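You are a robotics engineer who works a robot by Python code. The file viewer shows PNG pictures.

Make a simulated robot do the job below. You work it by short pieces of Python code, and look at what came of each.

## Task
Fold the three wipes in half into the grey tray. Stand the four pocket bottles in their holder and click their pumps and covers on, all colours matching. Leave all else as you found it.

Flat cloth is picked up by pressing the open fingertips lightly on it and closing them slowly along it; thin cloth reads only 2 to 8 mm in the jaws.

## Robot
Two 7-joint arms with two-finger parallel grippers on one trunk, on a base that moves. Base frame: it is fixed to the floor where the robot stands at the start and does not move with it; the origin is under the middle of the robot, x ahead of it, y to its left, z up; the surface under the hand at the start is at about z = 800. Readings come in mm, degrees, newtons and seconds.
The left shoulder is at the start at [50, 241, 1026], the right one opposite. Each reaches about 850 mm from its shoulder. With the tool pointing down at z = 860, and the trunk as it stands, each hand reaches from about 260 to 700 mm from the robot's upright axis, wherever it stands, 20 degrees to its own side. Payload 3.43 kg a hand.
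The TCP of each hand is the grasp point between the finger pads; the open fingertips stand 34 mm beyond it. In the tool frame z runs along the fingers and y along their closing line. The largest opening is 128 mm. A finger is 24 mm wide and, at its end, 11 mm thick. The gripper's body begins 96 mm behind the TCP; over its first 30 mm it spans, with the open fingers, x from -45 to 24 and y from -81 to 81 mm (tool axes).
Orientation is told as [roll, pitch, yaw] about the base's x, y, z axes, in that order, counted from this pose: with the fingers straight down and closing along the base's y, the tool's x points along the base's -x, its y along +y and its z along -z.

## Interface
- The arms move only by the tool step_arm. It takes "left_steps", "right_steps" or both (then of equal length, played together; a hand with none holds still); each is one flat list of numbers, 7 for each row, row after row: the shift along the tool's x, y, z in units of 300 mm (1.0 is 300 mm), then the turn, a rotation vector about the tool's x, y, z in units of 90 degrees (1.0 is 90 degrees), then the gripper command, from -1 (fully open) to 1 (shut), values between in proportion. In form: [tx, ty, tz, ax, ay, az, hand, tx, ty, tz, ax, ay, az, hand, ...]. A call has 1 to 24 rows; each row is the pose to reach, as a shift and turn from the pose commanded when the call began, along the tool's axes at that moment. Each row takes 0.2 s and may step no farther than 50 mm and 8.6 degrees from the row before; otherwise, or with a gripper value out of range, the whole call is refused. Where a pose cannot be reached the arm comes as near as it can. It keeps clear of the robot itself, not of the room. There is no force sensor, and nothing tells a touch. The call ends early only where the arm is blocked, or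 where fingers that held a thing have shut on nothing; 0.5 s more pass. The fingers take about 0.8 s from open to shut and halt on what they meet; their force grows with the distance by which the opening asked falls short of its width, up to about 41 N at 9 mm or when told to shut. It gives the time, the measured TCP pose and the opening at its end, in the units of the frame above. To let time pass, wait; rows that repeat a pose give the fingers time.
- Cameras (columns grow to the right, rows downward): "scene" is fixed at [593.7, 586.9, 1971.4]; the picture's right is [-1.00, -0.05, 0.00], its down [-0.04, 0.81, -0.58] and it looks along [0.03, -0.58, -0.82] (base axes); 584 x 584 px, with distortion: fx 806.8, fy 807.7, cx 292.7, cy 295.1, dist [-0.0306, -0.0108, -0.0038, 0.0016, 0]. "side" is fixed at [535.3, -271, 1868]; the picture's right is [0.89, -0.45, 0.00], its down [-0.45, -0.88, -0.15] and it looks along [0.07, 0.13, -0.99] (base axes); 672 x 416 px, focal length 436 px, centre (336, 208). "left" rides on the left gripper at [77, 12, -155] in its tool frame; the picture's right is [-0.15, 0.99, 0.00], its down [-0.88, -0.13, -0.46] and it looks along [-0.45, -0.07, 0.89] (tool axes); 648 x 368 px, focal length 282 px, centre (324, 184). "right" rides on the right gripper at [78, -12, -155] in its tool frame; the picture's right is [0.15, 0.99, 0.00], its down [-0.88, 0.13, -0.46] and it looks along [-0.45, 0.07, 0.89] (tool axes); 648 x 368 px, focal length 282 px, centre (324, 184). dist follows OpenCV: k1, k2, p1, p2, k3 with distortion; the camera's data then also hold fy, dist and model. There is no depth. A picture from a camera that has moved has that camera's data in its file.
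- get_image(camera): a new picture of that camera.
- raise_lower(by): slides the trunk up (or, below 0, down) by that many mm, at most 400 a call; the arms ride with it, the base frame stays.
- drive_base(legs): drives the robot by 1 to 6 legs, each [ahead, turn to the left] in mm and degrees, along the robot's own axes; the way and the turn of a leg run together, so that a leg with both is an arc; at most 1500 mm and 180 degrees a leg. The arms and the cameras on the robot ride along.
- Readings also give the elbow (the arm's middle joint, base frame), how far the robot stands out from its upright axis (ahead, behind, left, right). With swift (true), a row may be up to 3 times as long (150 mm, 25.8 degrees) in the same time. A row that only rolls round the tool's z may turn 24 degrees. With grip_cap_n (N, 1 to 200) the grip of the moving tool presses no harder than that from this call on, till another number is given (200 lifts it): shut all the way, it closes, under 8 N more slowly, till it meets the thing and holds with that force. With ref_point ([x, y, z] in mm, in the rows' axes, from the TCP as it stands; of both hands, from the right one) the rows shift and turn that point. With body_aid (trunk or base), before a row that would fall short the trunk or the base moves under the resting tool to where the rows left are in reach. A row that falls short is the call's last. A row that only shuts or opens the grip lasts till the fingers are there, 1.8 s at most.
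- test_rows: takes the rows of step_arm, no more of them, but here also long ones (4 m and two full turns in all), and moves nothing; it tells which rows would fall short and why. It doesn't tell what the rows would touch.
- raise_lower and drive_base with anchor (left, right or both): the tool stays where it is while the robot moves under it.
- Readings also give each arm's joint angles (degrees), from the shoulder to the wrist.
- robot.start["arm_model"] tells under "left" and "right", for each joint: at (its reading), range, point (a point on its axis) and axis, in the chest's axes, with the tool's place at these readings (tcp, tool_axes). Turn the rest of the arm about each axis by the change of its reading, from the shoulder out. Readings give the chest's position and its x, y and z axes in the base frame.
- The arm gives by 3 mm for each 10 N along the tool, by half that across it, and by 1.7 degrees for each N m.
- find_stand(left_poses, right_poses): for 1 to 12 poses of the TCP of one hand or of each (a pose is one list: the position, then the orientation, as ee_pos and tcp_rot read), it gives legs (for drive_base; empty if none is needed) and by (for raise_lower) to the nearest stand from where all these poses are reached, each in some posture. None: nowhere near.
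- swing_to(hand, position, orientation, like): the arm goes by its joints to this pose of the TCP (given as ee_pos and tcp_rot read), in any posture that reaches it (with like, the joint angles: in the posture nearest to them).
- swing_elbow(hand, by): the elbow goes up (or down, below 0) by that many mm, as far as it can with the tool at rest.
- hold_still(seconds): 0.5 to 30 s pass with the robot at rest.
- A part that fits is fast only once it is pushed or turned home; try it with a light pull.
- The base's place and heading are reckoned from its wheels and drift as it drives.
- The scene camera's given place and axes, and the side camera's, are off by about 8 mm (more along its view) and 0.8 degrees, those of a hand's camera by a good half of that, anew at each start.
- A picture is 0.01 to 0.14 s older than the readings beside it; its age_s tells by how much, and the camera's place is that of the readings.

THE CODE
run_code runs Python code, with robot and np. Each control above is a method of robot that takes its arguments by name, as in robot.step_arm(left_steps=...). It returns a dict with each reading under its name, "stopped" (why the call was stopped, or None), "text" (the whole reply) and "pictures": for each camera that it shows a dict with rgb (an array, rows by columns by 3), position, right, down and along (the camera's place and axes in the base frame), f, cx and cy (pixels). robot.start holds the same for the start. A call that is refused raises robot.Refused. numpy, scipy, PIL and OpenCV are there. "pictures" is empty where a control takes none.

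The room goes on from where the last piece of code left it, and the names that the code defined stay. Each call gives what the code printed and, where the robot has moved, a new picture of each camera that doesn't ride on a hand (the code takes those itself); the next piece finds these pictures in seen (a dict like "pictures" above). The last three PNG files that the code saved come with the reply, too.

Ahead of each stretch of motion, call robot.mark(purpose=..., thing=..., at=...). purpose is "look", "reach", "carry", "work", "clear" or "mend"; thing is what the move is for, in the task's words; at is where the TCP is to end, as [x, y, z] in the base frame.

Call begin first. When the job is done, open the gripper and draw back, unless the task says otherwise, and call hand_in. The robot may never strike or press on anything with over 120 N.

Request:
begin()

```text
The code runs in /workdir/runs/start0.
t: 0.0
left_ee_pos: [433.9, 76.9, 1025.4]
left_tcp_rot: [0.0, -0.1, 0.1]
left_width: 128.1
left_joint angles: [129.4, 20.6, -101.1, 84.3, -54.0, 97.3, -117.5]
left_elbow: [282.0, 332.0, 1211.0]
right_ee_pos: [303.8, -215.2, 1036.3]
right_tcp_rot: [0.0, 0.0, 0.0]
right_width: 128.1
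right_joint angles: [-10.8, 136.8, 47.0, 116.6, -36.6, 90.2, -128.5]
right_elbow: [108.0, -443.0, 1255.0]
trunk travel left (down, up): [-197.0, 204.0]
robot x, y, heading: [-1.0, -5.5, 0.2]
stands out: [480.0, 280.0, 400.0, 510.0]
chest position: [0.0, 0.0, 1025.8]
chest axes: [[1.0, 0.0, 0.0], [0.0, 1.0, 0.0], [0.0, 0.0, 1.0]]
at 0 s; pictures: scene, side
```

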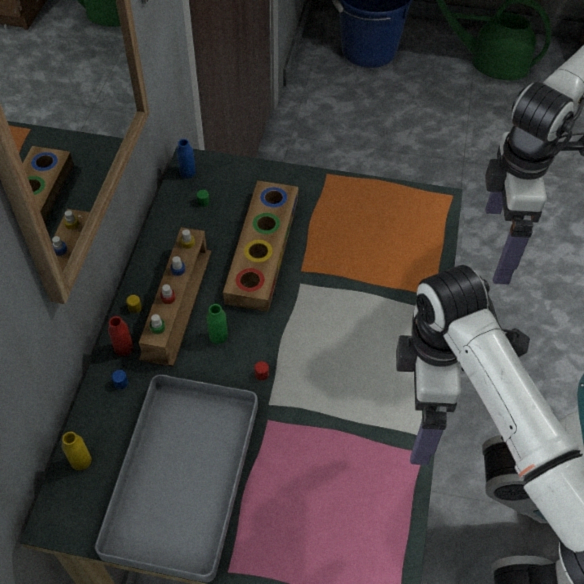

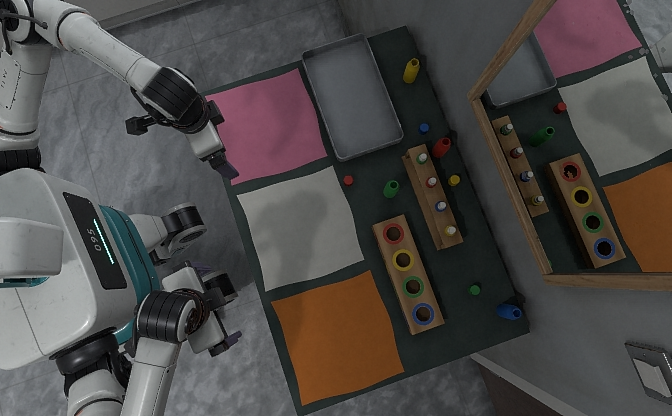

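```python
import cv2, json
from PIL import Image
print(robot.start.keys())
for k,v in robot.start.items():
    if k not in ('pictures',): print(k, v)
for k,p in robot.start['pictures'].items():
    print(k,{a:(b if a!='rgb' else b.shape) for a,b in p.items()})
def save(img,name,s=1,box=None):
    if box is not None:
        img=img[box[1]:box[3],box[0]:box[2]]
    img=cv2.resize(img,None,fx=s,fy=s,interpolation=cv2.INTER_CUBIC)
    Image.fromarray(img).save(name)
P0=robot.start['pictures']
save(P0['scene']['rgb'],'a.png',3,(0,120,480,584))
save(P0['side']['rgb'],'b.png',3.5,(190,10,560,416))
```

```text
dict_keys(['stopped', 'text', 't', 'left_ee_pos', 'left_tcp_rot', 'left_width', 'left_joint angles', 'left_elbow', 'right_ee_pos', 'right_tcp_rot', 'right_width', 'right_joint angles', 'right_elbow', 'trunk travel left (down, up)', 'robot x, y, heading', 'stands out', 'chest position', 'chest axes', 'pictures', 'arm_model'])
stopped None
text t: 0.0
left_ee_pos: [433.9, 76.9, 1025.4]
left_tcp_rot: [0.0, -0.1, 0.1]
left_width: 128.1
left_joint angles: [129.4, 20.6, -101.1, 84.3, -54.0, 97.3, -117.5]
left_elbow: [282.0, 332.0, 1211.0]
right_ee_pos: [303.8, -215.2, 1036.3]
right_tcp_rot: [0.0, 0.0, 0.0]
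right_width: 128.1
right_joint angles: [-10.8, 136.8, 47.0, 116.6, -36.6, 90.2, -128.5]
right_elbow: [108.0, -443.0, 1255.0]
trunk travel left (down, up): [-197.0, 204.0]
robot x, y, heading: [-1.0, -5.5, 0.2]
stands out: [480.0, 280.0, 400.0, 510.0]
chest position: [0.0, 0.0, 1025.8]
chest axes: [[1.0, 0.0, 0.0], [0.0, 1.0, 0.0], [0.0, 0.0, 1.0]]
t 0.0
left_ee_pos [433.9, 76.9, 1025.4]
left_tcp_rot [0.0, -0.1, 0.1]
left_width 128.1
left_joint angles [129.4, 20.6, -101.1, 84.3, -54.0, 97.3, -117.5]
left_elbow [282.0, 332.0, 1211.0]
right_ee_pos [303.8, -215.2, 1036.3]
right_tcp_rot [0.0, 0.0, 0.0]
right_width 128.1
right_joint angles [-10.8, 136.8, 47.0, 116.6, -36.6, 90.2, -128.5]
right_elbow [108.0, -443.0, 1255.0]
trunk travel left (down, up) [-197.0, 204.0]
robot x, y, heading [-1.0, -5.5, 0.2]
stands out [480.0, 280.0, 400.0, 510.0]
chest position [0.0, 0.0, 1025.8]
chest axes [[1.0, 0.0, 0.0], [0.0, 1.0, 0.0], [0.0, 0.0, 1.0]]
arm_model {'left': {'at': [129.36, 20.59, -101.13, 84.28, -54.0, 97.32, -117.5], 'range': [[-66.0, 170.0], [-23.0, 147.0], [-147.0, 147.0], [2.0, 144.0], [-164.0, 164.0], [-115.0, 115.0], [-172.0, 172.0]], 'point': [[50.0, 176.7, 0.0], [50.0, 241.1, 0.0], [117.3, 273.9, 55.2], [282.2, 331.8, 185.4], [339.9, 256.3, 209.4], [433.6, 77.0, 235.6], [433.7, 77.0, 180.6]], 'axis': [[0.0, -1.0, 0.0], [-0.6341, 0.0, 0.7732], [-0.7238, -0.3517, -0.5936], [0.5697, 0.1808, -0.8017], [-0.4594, 0.8789, -0.1283], [0.8862, 0.4634, 0.0009], [-0.0012, 0.0004, 1.0]], 'slides': [False, False, False, False, False, False, False], 'tcp': [433.9, 76.9, -0.4], 'tool_axes': [[-1.0, -0.0019, -0.0012], [-0.0019, 1.0, -0.0004], [0.0012, -0.0004, -1.0]]}, 'right': {'at': [-10.83, 136.77, 46.96, 116.6, -36.61, 90.2, -128.47], 'range': [[-66.0, 170.0], [-23.0, 147.0], [-147.0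, 147.0], [2.0, 144.0], [-164.0, 164.0], [-115.0, 115.0], [-172.0, 172.0]], 'point': [[50.0, -176.8, 0.0], [50.0, -241.2, 0.0], [62.7, -304.8, 66.6], [107.7, -442.8, 229.1], [176.8, -375.1, 245.6], [303.7, -215.4, 246.5], [303.7, -215.4, 191.5]], 'axis': [[0.0, -1.0, 0.0], [-0.9822, 0.0, 0.1879], [0.1369, -0.6849, 0.7157], [-0.63, 0.4974, 0.5965], [0.6222, 0.7828, 0.0044], [-0.7828, 0.6222, 0.0002], [0.0004, 0.0008, -1.0]], 'slides': [False, False, False, False, False, False, False], 'tcp': [303.8, -215.2, 10.5], 'tool_axes': [[-1.0, 0.0001, -0.0004], [0.0001, 1.0, 0.0008], [0.0004, 0.0008, -1.0]]}}
scene {'position': array([ 593.7,  586.9, 1971.4]), 'right': array([-0.9985, -0.0545,  0.    ]), 'down': array([-0.0444,  0.8144, -0.5786]), 'along': array([ 0.0315, -0.5778, -0.8156]), 'f': 806.8, 'cx': 292.7, 'cy': 295.1, 'fy': 807.7, 'dist': array([-0.0306, -0.0108, -0.0038,  0.0016,  0.    ]), 'model': 'radial', 'age_s': 0.035, 'rgb': (584, 584, 3)}
right {'position': array([ 226.4, -226.6, 1191.9]), 'right': array([-1.445e-01,  9.895e-01,  8.000e-04]), 'down': array([0.8811, 0.1284, 0.4552]), 'along': array([ 0.4504,  0.0664, -0.8904]), 'f': 281.5, 'cx': 324.0, 'cy': 184.0, 'age_s': 0.034, 'rgb': (368, 648, 3)}
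left {'position': array([ 356.4,   87.8, 1180.8]), 'right': array([ 1.465e-01,  9.892e-01, -6.000e-04]), 'down': array([ 0.8804, -0.1301,  0.4559]), 'along': array([ 0.451 , -0.0673, -0.8899]), 'f': 281.5, 'cx': 324.0, 'cy': 184.0, 'age_s': 0.054, 'rgb': (368, 648, 3)}
side {'position': array([ 535.3, -271. , 1868. ]), 'right': array([ 0.8921, -0.4519,  0.    ]), 'down': array([-0.4469, -0.8824, -0.1473]), 'along': array([ 0.0665,  0.1314, -0.9891]), 'f': 435.8, 'cx': 336.0, 'cy': 208.0, 'age_s': 0.041, 'rgb': (416, 672, 3)}
at 0 s; pictures: a.png, b.png
```

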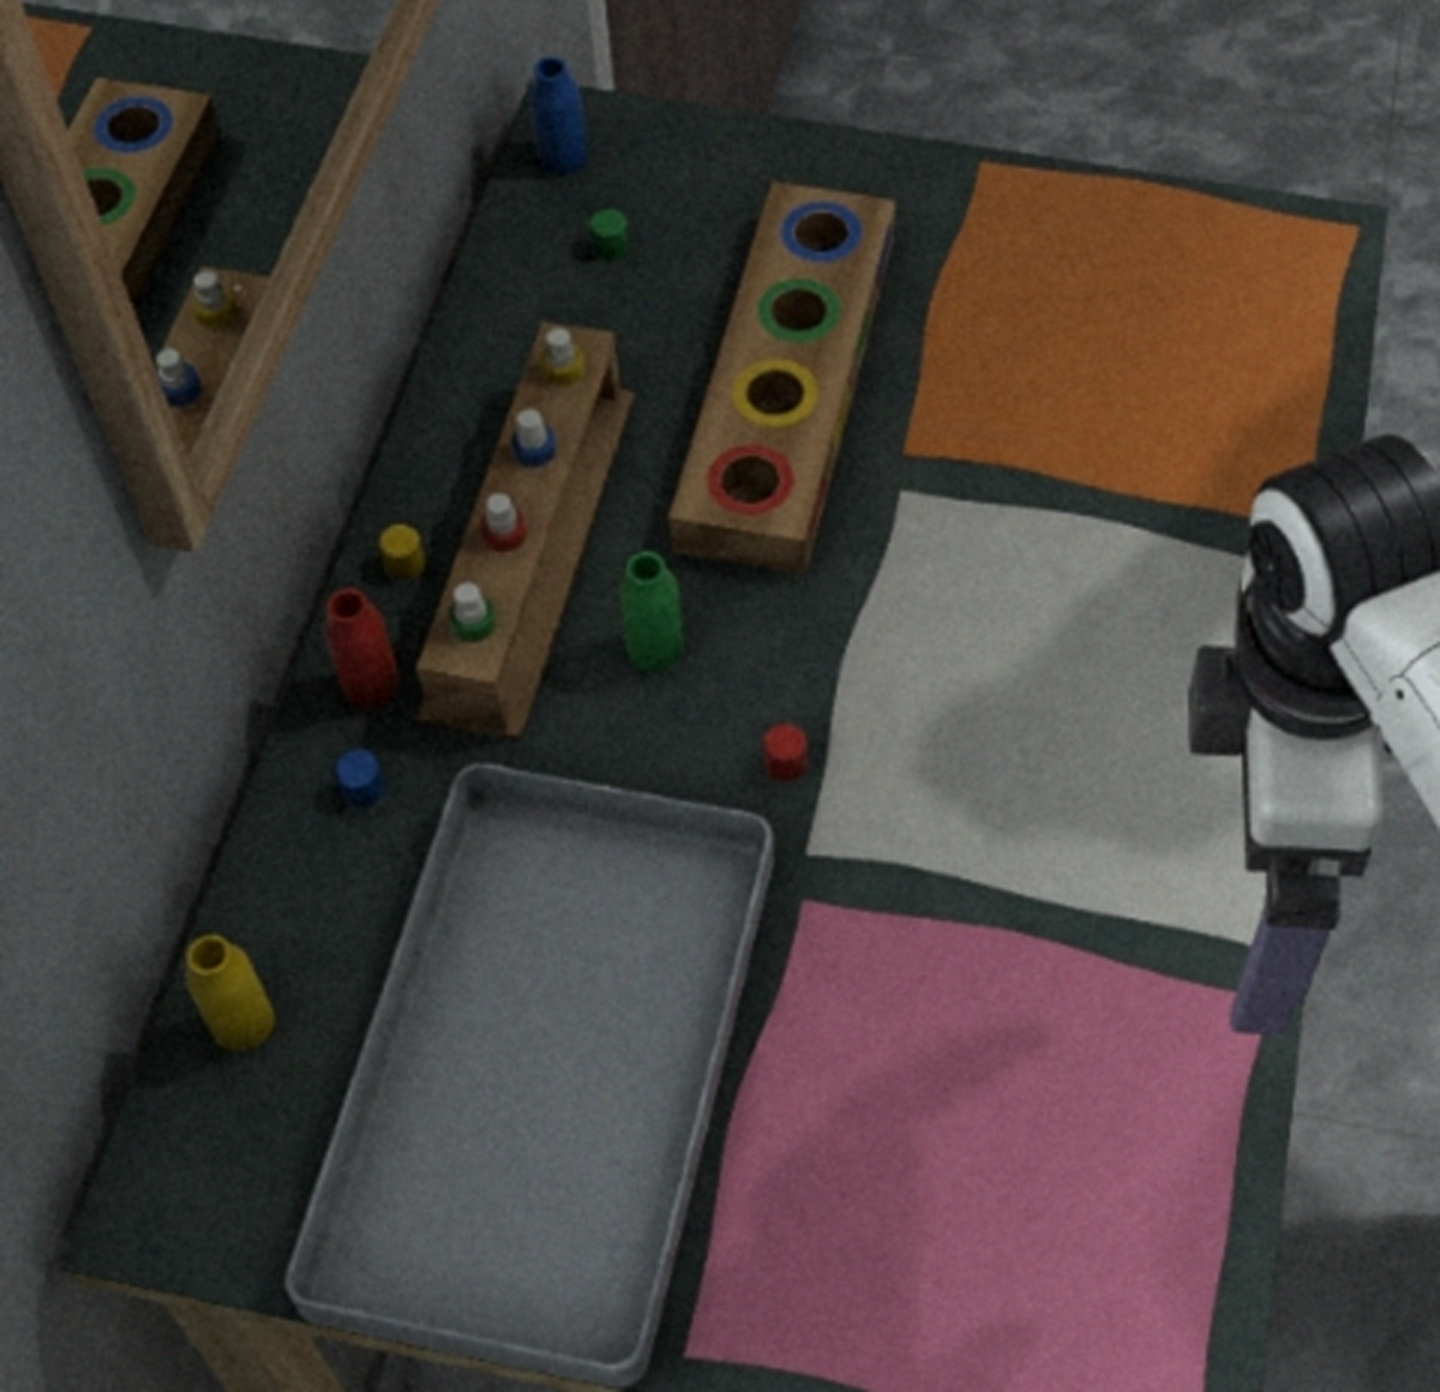

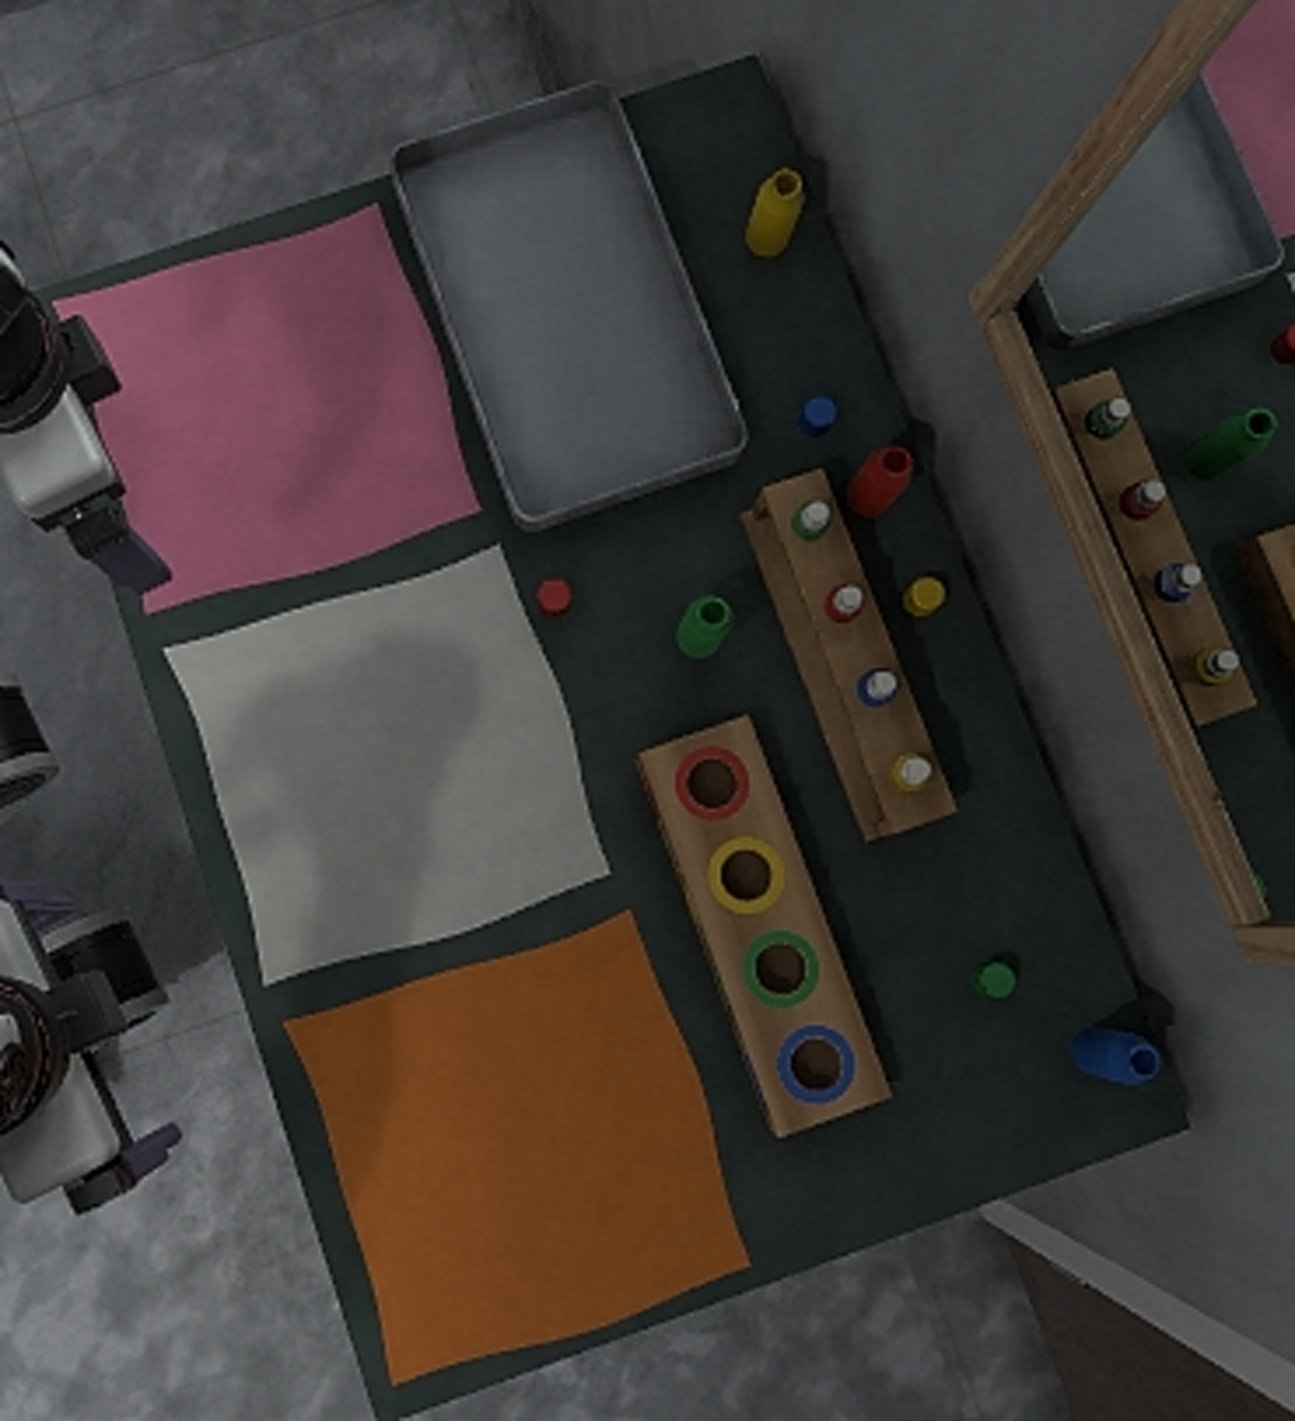

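```python
save(P0['left']['rgb'],'a.png',2.5)
save(P0['right']['rgb'],'b.png',2.5)
```

```text
at 0 s; pictures: a.png, b.png
```

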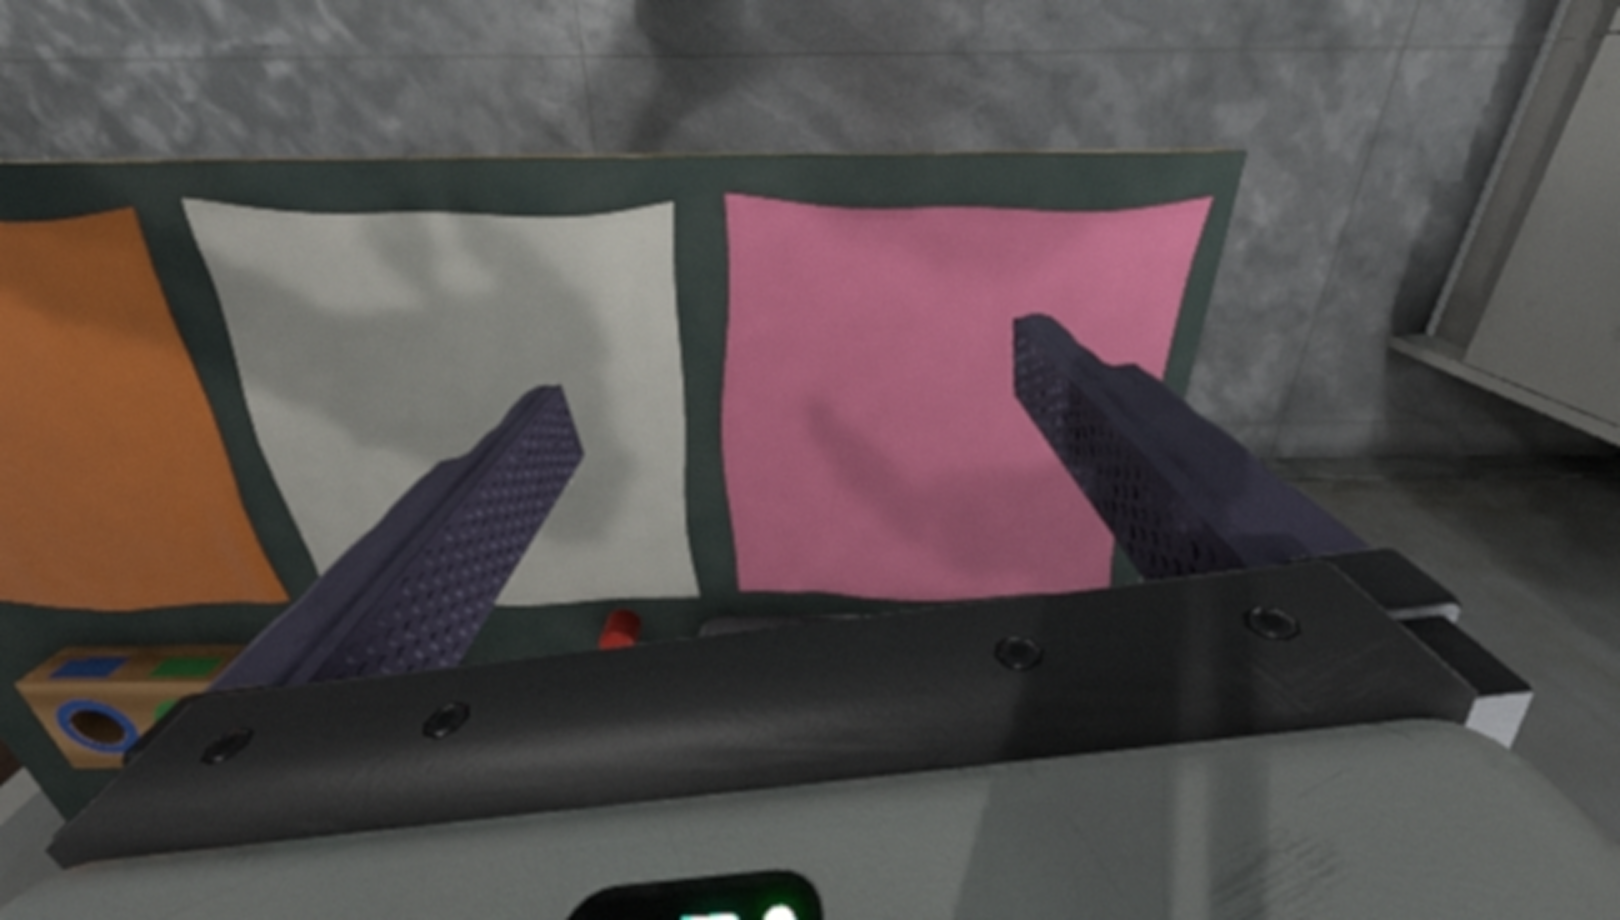

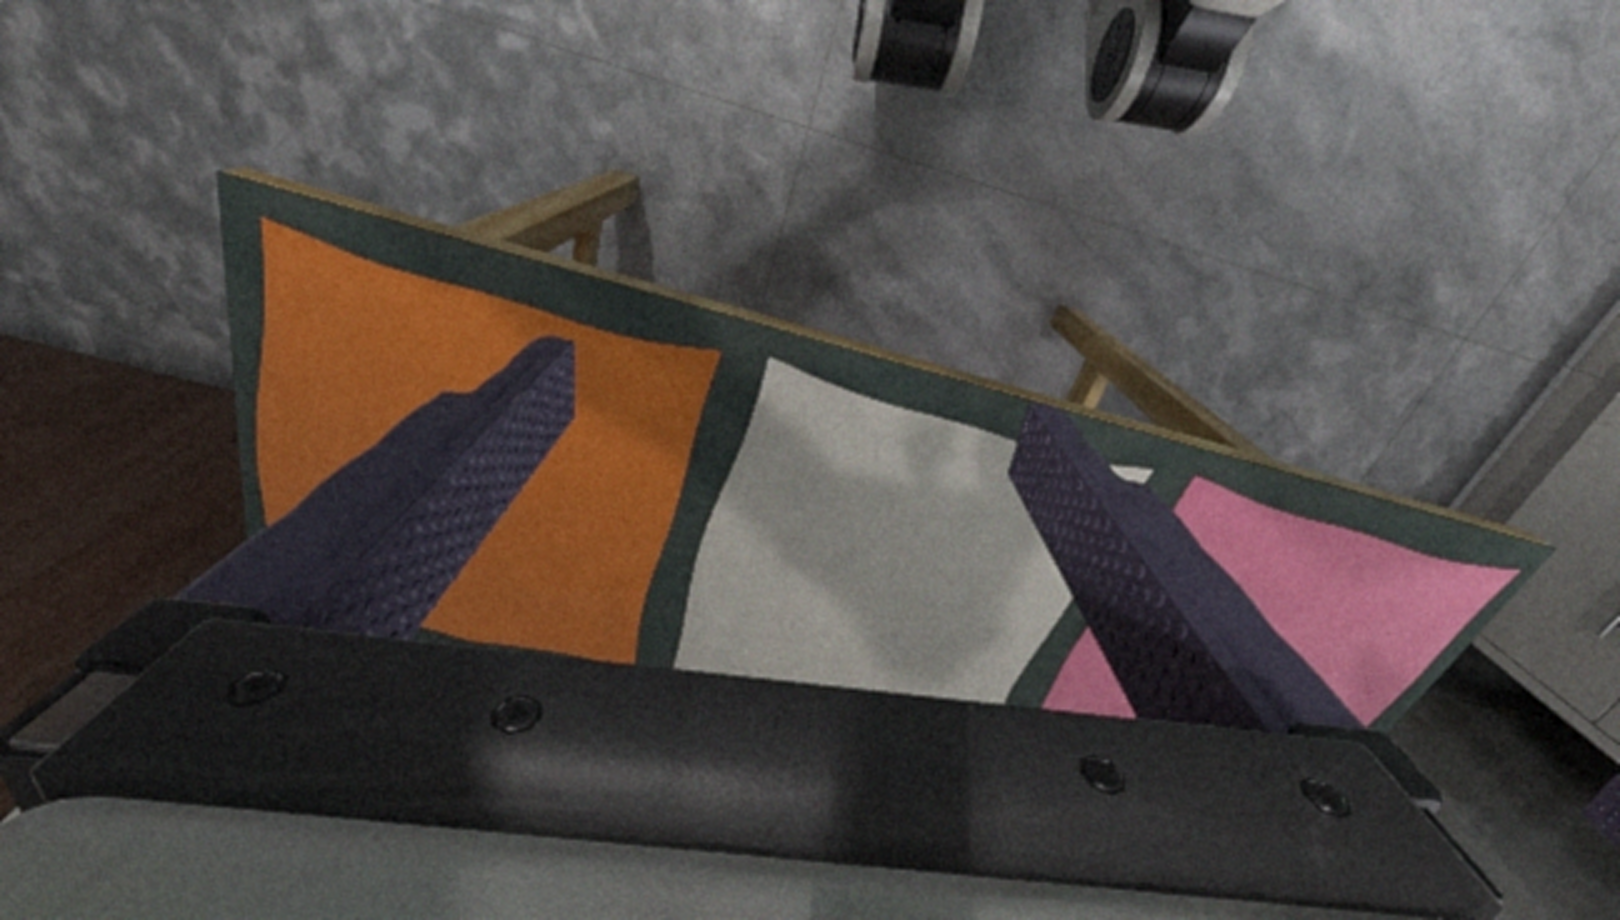

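```python
from scipy.spatial.transform import Rotation as Rot
from scipy.optimize import least_squares
def avgimg(cam,n=8):
    ps=[robot.get_image(camera=cam) for _ in range(n)]
    ps=[p['pictures'][cam] for p in ps]
    q=dict(ps[-1]); q['rgb']=np.clip(np.mean([p['rgb'].astype(float) for p in ps],0)+0.5,0,255).astype(np.uint8)
    return q
r=robot.get_image(camera='scene'); print(r.keys(), r['text'])
A0={c:avgimg(c,8) for c in ['scene','side','left','right']}
print(robot.get_image(camera='scene')['text'])
def camR(p): return np.array([p['right'],p['down'],p['along']])
def proj(p,X):
    X=np.atleast_2d(np.asarray(X,float)); c=(X-p['position'])@camR(p).T
    x=c[:,0]/c[:,2]; y=c[:,1]/c[:,2]
    if p.get('dist') is not None:
        k1,k2,p1,p2,k3=p['dist']; r2=x*x+y*y; k=1+k1*r2+k2*r2*r2+k3*r2**3
        x,y=x*k+2*p1*x*y+p2*(r2+2*x*x), y*k+p1*(r2+2*y*y)+2*p2*x*y
    return np.stack([p['f']*x+p['cx'],p.get('fy',p['f'])*y+p['cy']],1)
def ray(p,uv):
    uv=np.atleast_2d(np.asarray(uv,float))
    x=(uv[:,0]-p['cx'])/p['f']; y=(uv[:,1]-p['cy'])/p.get('fy',p['f'])
    if p.get('dist') is not None:
        k1,k2,p1,p2,k3=p['dist']; x0,y0=x.copy(),y.copy()
        for _ in range(10):
            r2=x*x+y*y; k=1+k1*r2+k2*r2*r2+k3*r2**3
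            x,y=(x0-2*p1*x*y-p2*(r2+2*x*x))/k,(y0-p1*(r2+2*y*y)-2*p2*x*y)/k
    d=np.stack([x,y,np.ones_like(x)],1)@camR(p)
    return d/np.linalg.norm(d,axis=1,keepdims=True)
def onz(p,uv,z):
    d=ray(p,uv); t=(z-p['position'][2])/d[:,2]
    return p['position']+d*t[:,None]
def tri(obs):
    A=np.zeros((3,3));b=np.zeros(3)
    for p,uv in obs:
        d=ray(p,uv)[0];M=np.eye(3)-np.outer(d,d);A+=M;b+=M@p['position']
    X=np.linalg.solve(A,b)
    return X,[np.round(proj(p,X)[0]-uv,1) for p,uv in obs]
def gam(img,g=0.7): return (255*(img/255.)**g).astype(np.uint8)
save(gam(A0['scene']['rgb']),'a.png',5,(40,120,320,400))
save(gam(A0['side']['rgb']),'b.png',6,(330,110,560,350))
```

```text
dict_keys(['stopped', 'text', 'taken', 'pictures']) taken
taken
at 0 s; pictures: a.png, b.png
```

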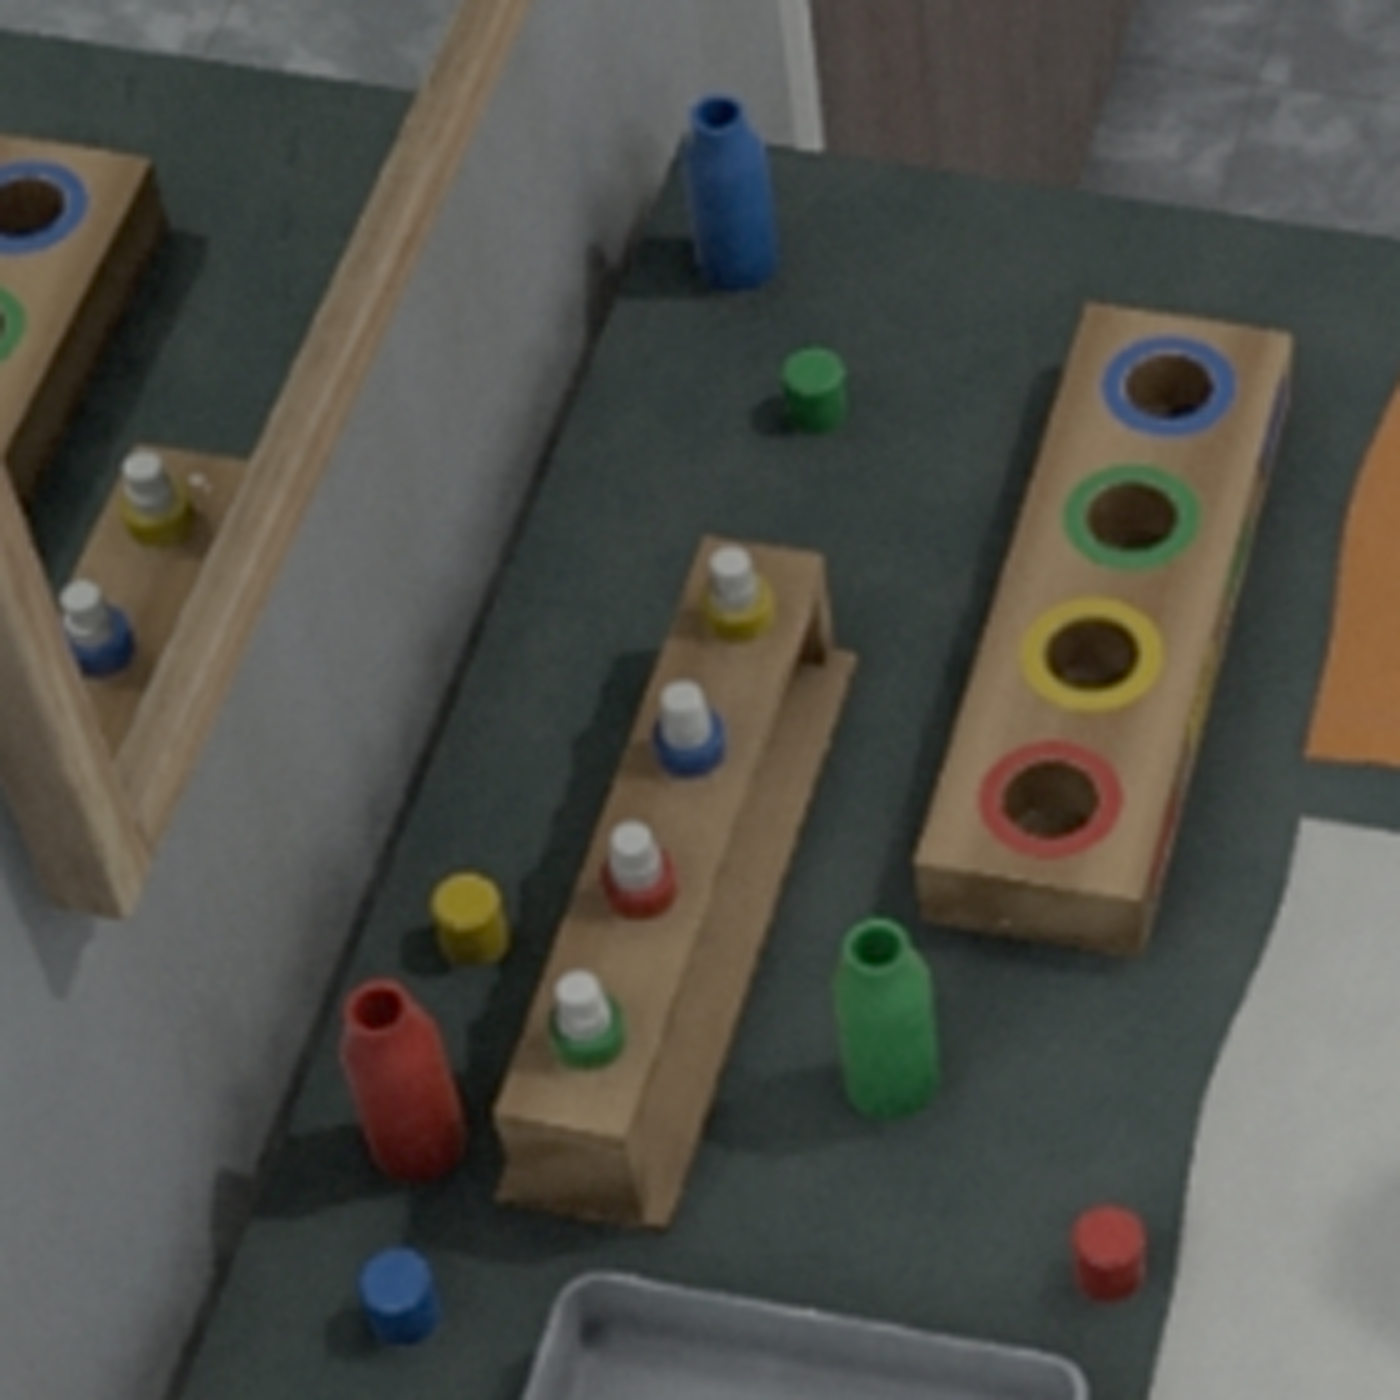

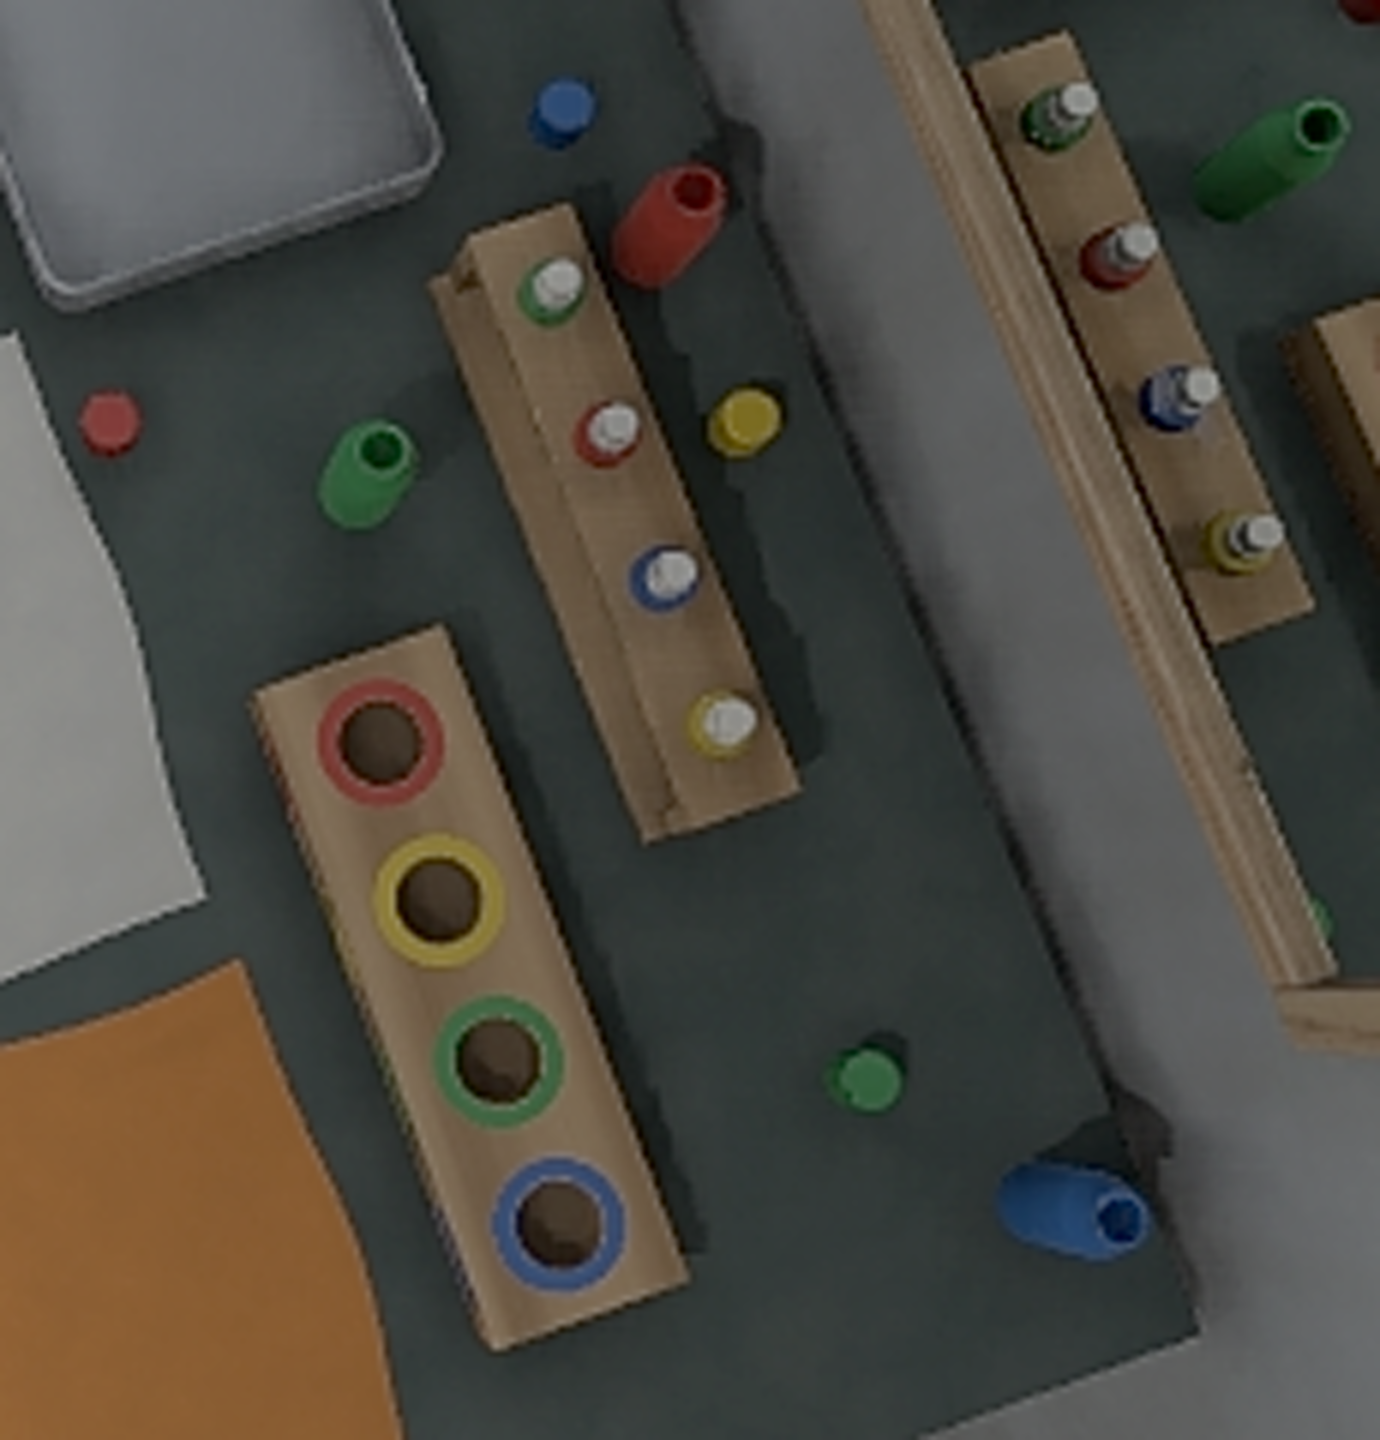

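```python
OBS=[] # (name, pic, camname, uv, sigma)
def add(pic,cam,s,off,d,sig=0.5):
    for k,v in d.items(): OBS.append((k,pic,cam,np.array(v,float)/s+np.array(off),sig))
add(A0['scene'],'scene',3,(0,120),dict(o_fr=(980,163),o_nr=(1359,227),o_fl=(906,454),w_fr=(901,491),w_fl=(807,853),p_fr=(803,902),p_fl=(686,1357),t_nr=(1386,207),Byellow=(208,954)))
add(A0['side'],'side',3.5,(190,10),dict(p_nl=(53,302),p_fl=(378,203),p_fr=(481,511),p_nr=(145,614),w_nl=(164,649),w_fl=(499,544),w_fr=(610,873),w_nr=(265,986),o_nl=(284,1022),o_fl=(629,910),o_fr=(751,1265),o_nr=(393,1385),Byellow=(786,183)))
add(A0['left'],'left',2.5,(0,0),dict(o_nl=(135,207),w_nr=(182,198),w_nl=(674,201),p_nr=(725,192),p_nl=(1213,197),t_nl=(1245,151),o_fl=(289,601),w_fl=(700,597),p_fr=(739,590),Hblue=(96,726)))
add(A0['right'],'right',2.5,(0,0),dict(t_nr=(218,171),o_nr=(261,217),o_nl=(721,351),w_nr=(768,357),w_nl=(1153,468),p_nr=(1196,476),p_nl=(1521,570),t_nl=(1555,547)))
add(A0['scene'],'scene',5,(40,120),dict(Hblue=(1169,386),Hgreen=(1132,517),Hyellow=(1092,655),Hred=(1051,799),Bblue=(717,112),Bgreen=(876,943),Bred=(377,1006),Cgreen=(814,372),Cyellow=(467,900),Cblue=(396,1277),Cred=(1109,1234),Pyellow=(731,563),Pblue=(682,697),Pred=(630,838),Pgreen=(577,987),h_fr=(1088,303),h_nr=(1293,333),h_fl=(915,861),h_nl=(1145,897),r_fr=(705,536),r_fl=(495,1110),r_nl=(627,1132)),0.35)
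add(A0['side'],'side',6,(330,110),dict(Hred=(381,742),Hyellow=(439,900),Hgreen=(499,1061),Hblue=(559,1224),Bred=(697,188),Bgreen=(383,447),Bblue=(1121,1220),Cblue=(567,106),Cred=(110,420),Cyellow=(749,418),Cgreen=(872,1080),Pgreen=(562,281),Pred=(619,424),Pblue=(677,571),Pyellow=(734,720),h_nl=(254,693),h_fl=(443,625),h_fr=(690,1280),h_nr=(497,1352),r_nl=(470,238),r_fl=(570,203),r_fr=(802,790)),0.35)
CAMS=['scene','side','left','right']
CAL={c:np.zeros(6) for c in CAMS}
def corr(p,cam,d=None):
    d=CAL[cam] if d is None else d
    R=camR(p); q=dict(p)
    q['position']=p['position']+d[:3]@R
    R2=Rot.from_rotvec(np.radians(d[3:])).as_matrix()@R
    q['right'],q['down'],q['along']=R2
    return q
def grp(n):
    if n[:2] in('o_','w_','p_'): return 'cloth'
    if n[:2]=='t_': return 'table'
    if n[0]=='H' or n[:2]=='h_': return 'holder'
    if n[:2]=='r_': return 'rack'
    if n[0] in 'BCP': return n[0]
    return None
def bundle(extra=None,verbose=True):
    global PTS,ZS
    names=sorted(set(o[0] for o in OBS))
    names=[n for n in names if sum(o[0]==n for o in OBS)>1]
    X0=np.array([tri([(corr(o[1],o[2]),o[3]) for o in OBS if o[0]==n])[0] for n in names])
    gs=sorted(set(grp(n) for n in names)-{None})
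    z0=[np.mean([X0[i,2] for i,n in enumerate(names) if grp(n)==g]) for g in gs]
    pics={}
    for o in OBS:
        if o[0] in names: pics.setdefault(id(o[1]),(o[1],o[2],[]))[2].append(o)
    def un(x): return {c:x[6*i:6*i+6] for i,c in enumerate(CAMS)},dict(zip(gs,x[24:24+len(gs)])),dict(zip(names,x[24+len(gs):].reshape(-1,3)))
    def f(x):
        C,Z,X=un(x); r=[]
        for p,c,os_ in pics.values():
            q=corr(p,c,C[c]); uv=proj(q,[X[o[0]] for o in os_])
            r.append(((uv-np.array([o[3] for o in os_]))/np.array([o[4] for o in os_])[:,None]).ravel())
        for c in CAMS:
            s=np.array([5,5,8,.5,.5,.5])*(1 if c in('scene','side') else .55)
            r.append(C[c]/s)
        r.append([(X[n][2]-Z[grp(n)])/0.4 for n in names if grp(n)])
        r.append([(Z['cloth']-Z['table']-1.5)/1.0])
        if extra: r.append(extra(C,Z,X))
        return np.concatenate(r)
    x0=np.concatenate([CAL[c] for c in CAMS]+[z0,X0.ravel()])
    s=least_squares(f,x0,loss='soft_l1',f_scale=2)
    C,Z,X=un(s.x); CAL.update(C); PTS=X; ZS=Z
    cov=np.linalg.inv(s.jac.T@s.jac); sd=un(np.sqrt(np.diag(cov)))
    if verbose:
        print('cost',s.cost,len(s.fun))
        for c in CAMS: print(c,C[c].round(2),sd[0][c].round(2))
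        print({g:(round(Z[g],1),round(sd[1][g],1)) for g in gs})
        for n in names: print(n,X[n].round(1),sd[2][n].round(1),[np.round(proj(corr(o[1],o[2]),X[n])[0]-o[3],1).tolist() for o in OBS if o[0]==n])
np.set_printoptions(suppress=True,linewidth=200)
bundle()
```

```text
cost 19.62987786714112 230
scene [ 9.27  3.99  4.2  -0.33 -0.42  0.44] [4.77 3.73 6.22 0.14 0.19 0.19]
side [ 0.51  3.1  -5.6  -0.11  0.23 -0.42] [3.95 3.56 4.56 0.19 0.22 0.18]
left [ 1.78  4.43  0.87  0.02 -0.18 -0.06] [2.2  2.62 3.02 0.19 0.17 0.17]
right [-0.63 -1.39  0.3  -0.12  0.09 -0.02] [2.25 2.47 2.89 0.26 0.17 0.17]
{'B': (np.float64(885.0), np.float64(3.9)), 'C': (np.float64(824.8), np.float64(4.1)), 'P': (np.float64(889.3), np.float64(3.8)), 'cloth': (np.float64(801.4), np.float64(4.1)), 'holder': (np.float64(836.4), np.float64(4.0)), 'rack': (np.float64(860.8), np.float64(4.0)), 'table': (np.float64(799.6), np.float64(4.2))}
Bblue [ 845.  -531.9  884.9] [4.3 4.1 3.9] [[0.0, -0.1], [0.0, -0.1]]
Bgreen [ 741.5 -152.7  885. ] [3.6 2.6 3.9] [[-0.1, 0.1], [-0.0, 0.2]]
Bred [ 899.3 -117.9  885. ] [4.3 2.8 3.9] [[-0.1, 0.0], [-0.1, 0.1]]
Byellow [929.3  90.1 884.9] [4.5 2.9 3.9] [[0.1, -0.2], [-0.1, -0.3]]
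Cblue [891.2 -52.7 824.8] [4.4 2.8 4.1] [[-0.0, 0.0], [0.0, 0.0]]
Cgreen [ 803.9 -456.5  824.8] [4.1 3.8 4.1] [[-0.2, -0.1], [-0.3, 0.1]]
Cred [660.9 -83.8 824.8] [3.3 2.4 4.1] [[0.1, 0.0], [0.2, -0.1]]
Cyellow [ 893.4 -202.9  824.8] [4.4 3.  4.1] [[0.1, 0.0], [0.2, -0.1]]
Hblue [ 666.6 -447.2  836.5] [3.5 3.5 4. ] [[0.2, 0.2], [0.1, 0.0], [0.0, 0.2]]
Hgreen [ 675.9 -381.8  836.4] [3.5 3.2 4. ] [[-0.0, -0.0], [-0.1, -0.0]]
Hred [ 694.3 -251.   836.4] [3.5 2.8 4. ] [[-0.0, -0.0], [-0.0, -0.0]]
Hyellow [ 685.2 -316.2  836.4] [3.5 3.  4. ] [[0.0, -0.1], [0.0, -0.1]]
Pblue [ 817.5 -246.5  889.3] [3.9 2.9 3.8] [[0.1, 0.0], [0.1, -0.0]]
Pgreen [ 834.5 -126.8  889.2] [4.  2.7 3.8] [[0.3, -0.0], [0.3, -0.3]]
Pred [ 826.2 -186.6  889.3] [4.  2.7 3.8] [[0.2, 0.1], [0.3, -0.1]]
Pyellow [ 808.8 -306.1  889.3] [3.9 3.  3.8] [[0.1, 0.1], [0.2, 0.0]]
h_fl [ 738.8 -221.3  836.5] [3.6 2.7 4. ] [[0.0, 0.0], [0.1, 0.0]]
h_fr [ 701.  -488.2  836.4] [3.7 3.8 4. ] [[-0.1, -0.1], [-0.2, 0.0]]
h_nl [ 658.6 -211.   836.5] [3.3 2.6 4. ] [[-0.1, 0.1], [-0.0, 0.2]]
h_nr [ 621.9 -477.7  836.4] [3.4 3.6 4. ] [[-0.2, -0.1], [-0.2, 0.0]]
o_fl [ 606.6 -301.8  801.5] [3.2 3.  4.1] [[-0.6, 0.1], [0.1, -0.1], [-0.2, -0.7]]
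o_fr [ 568.6 -547.8  801.4] [3.4 4.1 4.1] [[0.0, -0.2], [-0.0, -0.1]]
o_nl [ 359.3 -259.7  801.3] [2.7 2.6 4.1] [[-0.2, -0.3], [-0.3, 0.1], [0.1, 0.1]]
o_nr [ 320.4 -506.7  801.4] [2.9 3.8 4.1] [[-0.1, -0.2], [0.1, 0.1], [0.2, -0.1]]
p_fl [683.8 245.8 801.4] [3.6 3.  4.1] [[-0.1, 0.0], [-0.2, 0.2]]
p_fr [645.    0.4 801.3] [3.3 2.4 4.1] [[0.4, -0.5], [-0.1, -0.2], [0.4, 0.3]]
p_nl [435.2 287.2 801.4] [2.9 3.3 4.1] [[-0.3, 0.1], [0.1, 0.0], [-0.1, 0.1]]
p_nr [396.6  41.6 801.6] [2.7 2.3 4.1] [[0.3, 0.3], [0.5, 0.2], [-0.2, -0.7]]
r_fl [860.6 -96.1 860.8] [4.2 2.7 4. ] [[0.0, 0.0], [0.0, 0.0]]
r_fr [ 826.1 -342.2  860.8] [4.1 3.2 4. ] [[-0.1, -0.1], [-0.1, -0.1]]
r_nl [817.2 -90.6 860.8] [3.9 2.6 4. ] [[-0.2, 0.0], [-0.3, 0.2]]
t_nl [415.5 301.3 799.6] [2.9 3.5 4.2] [[-0.1, -0.0], [0.1, 0.1]]
t_nr [ 300.9 -525.8  799.6] [3.  4.1 4.2] [[0.2, 0.4], [-0.2, 0.2]]
w_fl [645.6 -27.6 801.4] [3.3 2.4 4.1] [[-0.1, 0.2], [0.1, -0.2], [-0.3, -0.1]]
w_fr [ 606.9 -273.7  801.4] [3.2 2.9 4.1] [[0.1, 0.2], [0.3, 0.1]]
w_nl [396.7  14.1 801.3] [2.7 2.2 4.1] [[-0.4, -0.1], [-0.2, 0.0], [0.1, 0.3]]
w_nr [ 358.7 -232.8  801.5] [2.7 2.5 4.1] [[0.1, 0.0], [0.1, -0.0], [-0.0, -0.1]]
at 0 s; pictures: none, as the robot has not moved
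```

```python
O=PTS['t_nr'].copy(); O[2]=0
ev=PTS['t_nl']-PTS['t_nr']; ev[2]=0; ev/=np.linalg.norm(ev); eu=np.array([ev[1],-ev[0],0]); RT=np.array([eu,ev,[0,0,1]])
TH=np.degrees(np.arctan2(eu[1],eu[0])); print('table heading',TH)
def T(X): return (np.asarray(X,float)-O)@RT.T
def W(U): return np.asarray(U,float)@RT+O
for n in PTS: print(n,T(PTS[n]).round(1),end='; ')
print()
Sc=corr(A0['scene'],'scene'); Sd=corr(A0['side'],'side'); Lc=corr(A0['left'],'left'); Rc=corr(A0['right'],'right')
sc3=lambda x,y:np.array([x/3,y/3+120]); sd35=lambda x,y:np.array([x/3.5+190,y/3.5+10])
print('robot',T([0,0,0]))
print('table far',T(onz(Sd,[sd35(1190,1127),sd35(757,55)],800)))
for n,a,b in [('tray fr',(466,771),(743,446)),('tray nr',(767,822),(524,520)),('tray fl',(292,1292),(607,87)),('tray nl',(636,1364),(395,153)),('mirror',(190,545),(975,305))]:
    X,e=tri([(Sc,sc3(*a)),(Sd,sd35(*b))]); print(n,T(X).round(1),e)
print('legs',T(onz(Rc,np.array([(630,180),(1060,312)])/2.5,0)))
print('wheels',onz(Rc,np.array([(910,88),(1170,130)])/2.5,80))
def rect(p,z,u0,u1,v0,v1,s=2):
    us=np.arange(u0,u1,1/s); vs=np.arange(v0,v1,1/s)
    UU,VV=np.meshgrid(us[::-1],vs[::-1],indexing='ij')
    uv=proj(p,W(np.stack([UU.ravel(),VV.ravel(),np.full(UU.size,z)],1))).reshape(UU.shape+(2,)).astype(np.float32)-0.5
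    return cv2.remap(p['rgb'],uv[...,0],uv[...,1],cv2.INTER_CUBIC)
def grid(im,u0,u1,v0,v1,s,st=50):
    im=im.copy()
    for u in range(int(np.ceil(u0/st))*st,u1,st):
        y=int(round((u1-u)*s-1)); im[y,::4]=(255,255,0); cv2.putText(im,str(u),(2,y-2),0,0.4,(255,255,0),1)
    for v in range(int(np.ceil(v0/st))*st,v1,st):
        x=int(round((v1-v)*s-1)); im[::4,x]=(255,255,0); cv2.putText(im,str(v),(x+2,12),0,0.4,(255,255,0),1)
    return im
save(grid(gam(rect(Sd,801,-20,620,-20,870,1.6)),-20,620,-20,870,1.6),'a.png')
save(gam(A0['side']['rgb']),'b.png',4,(0,100,300,416))
save(gam(A0['scene']['rgb']),'c.png',3,(380,200,584,584))
```

```text
table heading -7.892403881879069
Bblue [539.8  68.7 884.9]; Bgreen [385.2 430.1 885. ]; Bred [536.7 486.2 885. ]; Byellow [537.9 696.4 884.9]; Cblue [519.8 549.7 824.8]; Cgreen [488.7 137.7 824.8]; Cred [295.9 487.3 824.8]; Cyellow [542.5 401.2 824.8]; Hblue [351.5 128.1 836.5]; Hgreen [351.7 194.1 836.4]; Hred [352.  326.2 836.4]; Hyellow [351.9 260.4 836.4]; Pblue [473.4 347.6 889.3]; Pgreen [473.7 468.5 889.2]; Pred [473.8 408.2 889.3]; Pyellow [472.9 287.4 889.3]; h_fl [391.9 361.8 836.5]; h_fr [391.2  92.2 836.4]; h_nl [311.  360.9 836.5]; h_nr [311.4  91.7 836.4]; o_fl [272.  263.9 801.5]; o_fr [268.2  15.  801.4]; o_nl [ 21.3 271.6 801.3]; o_nr [ 16.7  21.7 801.4]; p_fl [273.3 816.9 801.4]; p_fr [268.6 568.5 801.3]; p_nl [ 21.4 823.7 801.4]; p_nr [ 16.9 575.2 801.6]; r_fl [495.4 502.5 860.8]; r_fr [495.  254.  860.8]; r_nl [451.6 502.  860.8]; t_nl [ -0.  835.  799.6]; t_nr [  0.    0.  799.6]; w_fl [273.1 540.8 801.4]; w_fr [268.5 291.8 801.4]; w_nl [ 20.8 548.  801.3]; w_nr [ 17.  298.2 801.5]; 
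robot [-370.24043374  479.52841167    0.        ]
table far [[581.87986983  -0.17853156 800.        ]
 [583.19947759 835.1638066  800.        ]]
tray fr [458.5 543.4 830. ] [array([0.8, 0.2]), array([ 0.4, -0.2])]
tray nr [293.1 543.1 833.8] [array([0.3, 0. ]), array([ 0.2, -0.1])]
tray fl [459.3 832.6 830.2] [array([-0.1, -0.1]), array([-0.1,  0. ])]
tray nl [293.3 833.6 833.5] [array([-1.6, -0.3]), array([-0.8,  0.4])]
mirror [579.  537.2 997.6] [array([0.6, 0.2]), array([ 0.3, -0.2])]
legs [[ 68.79001684  42.093734     0.        ]
 [ 73.44069643 785.70388825   0.        ]]
wheels [[188.09598525 -92.33707421  80.        ]
 [186.81977085 286.55127535  80.        ]]
at 0 s; pictures: a.png, b.png, c.png
```

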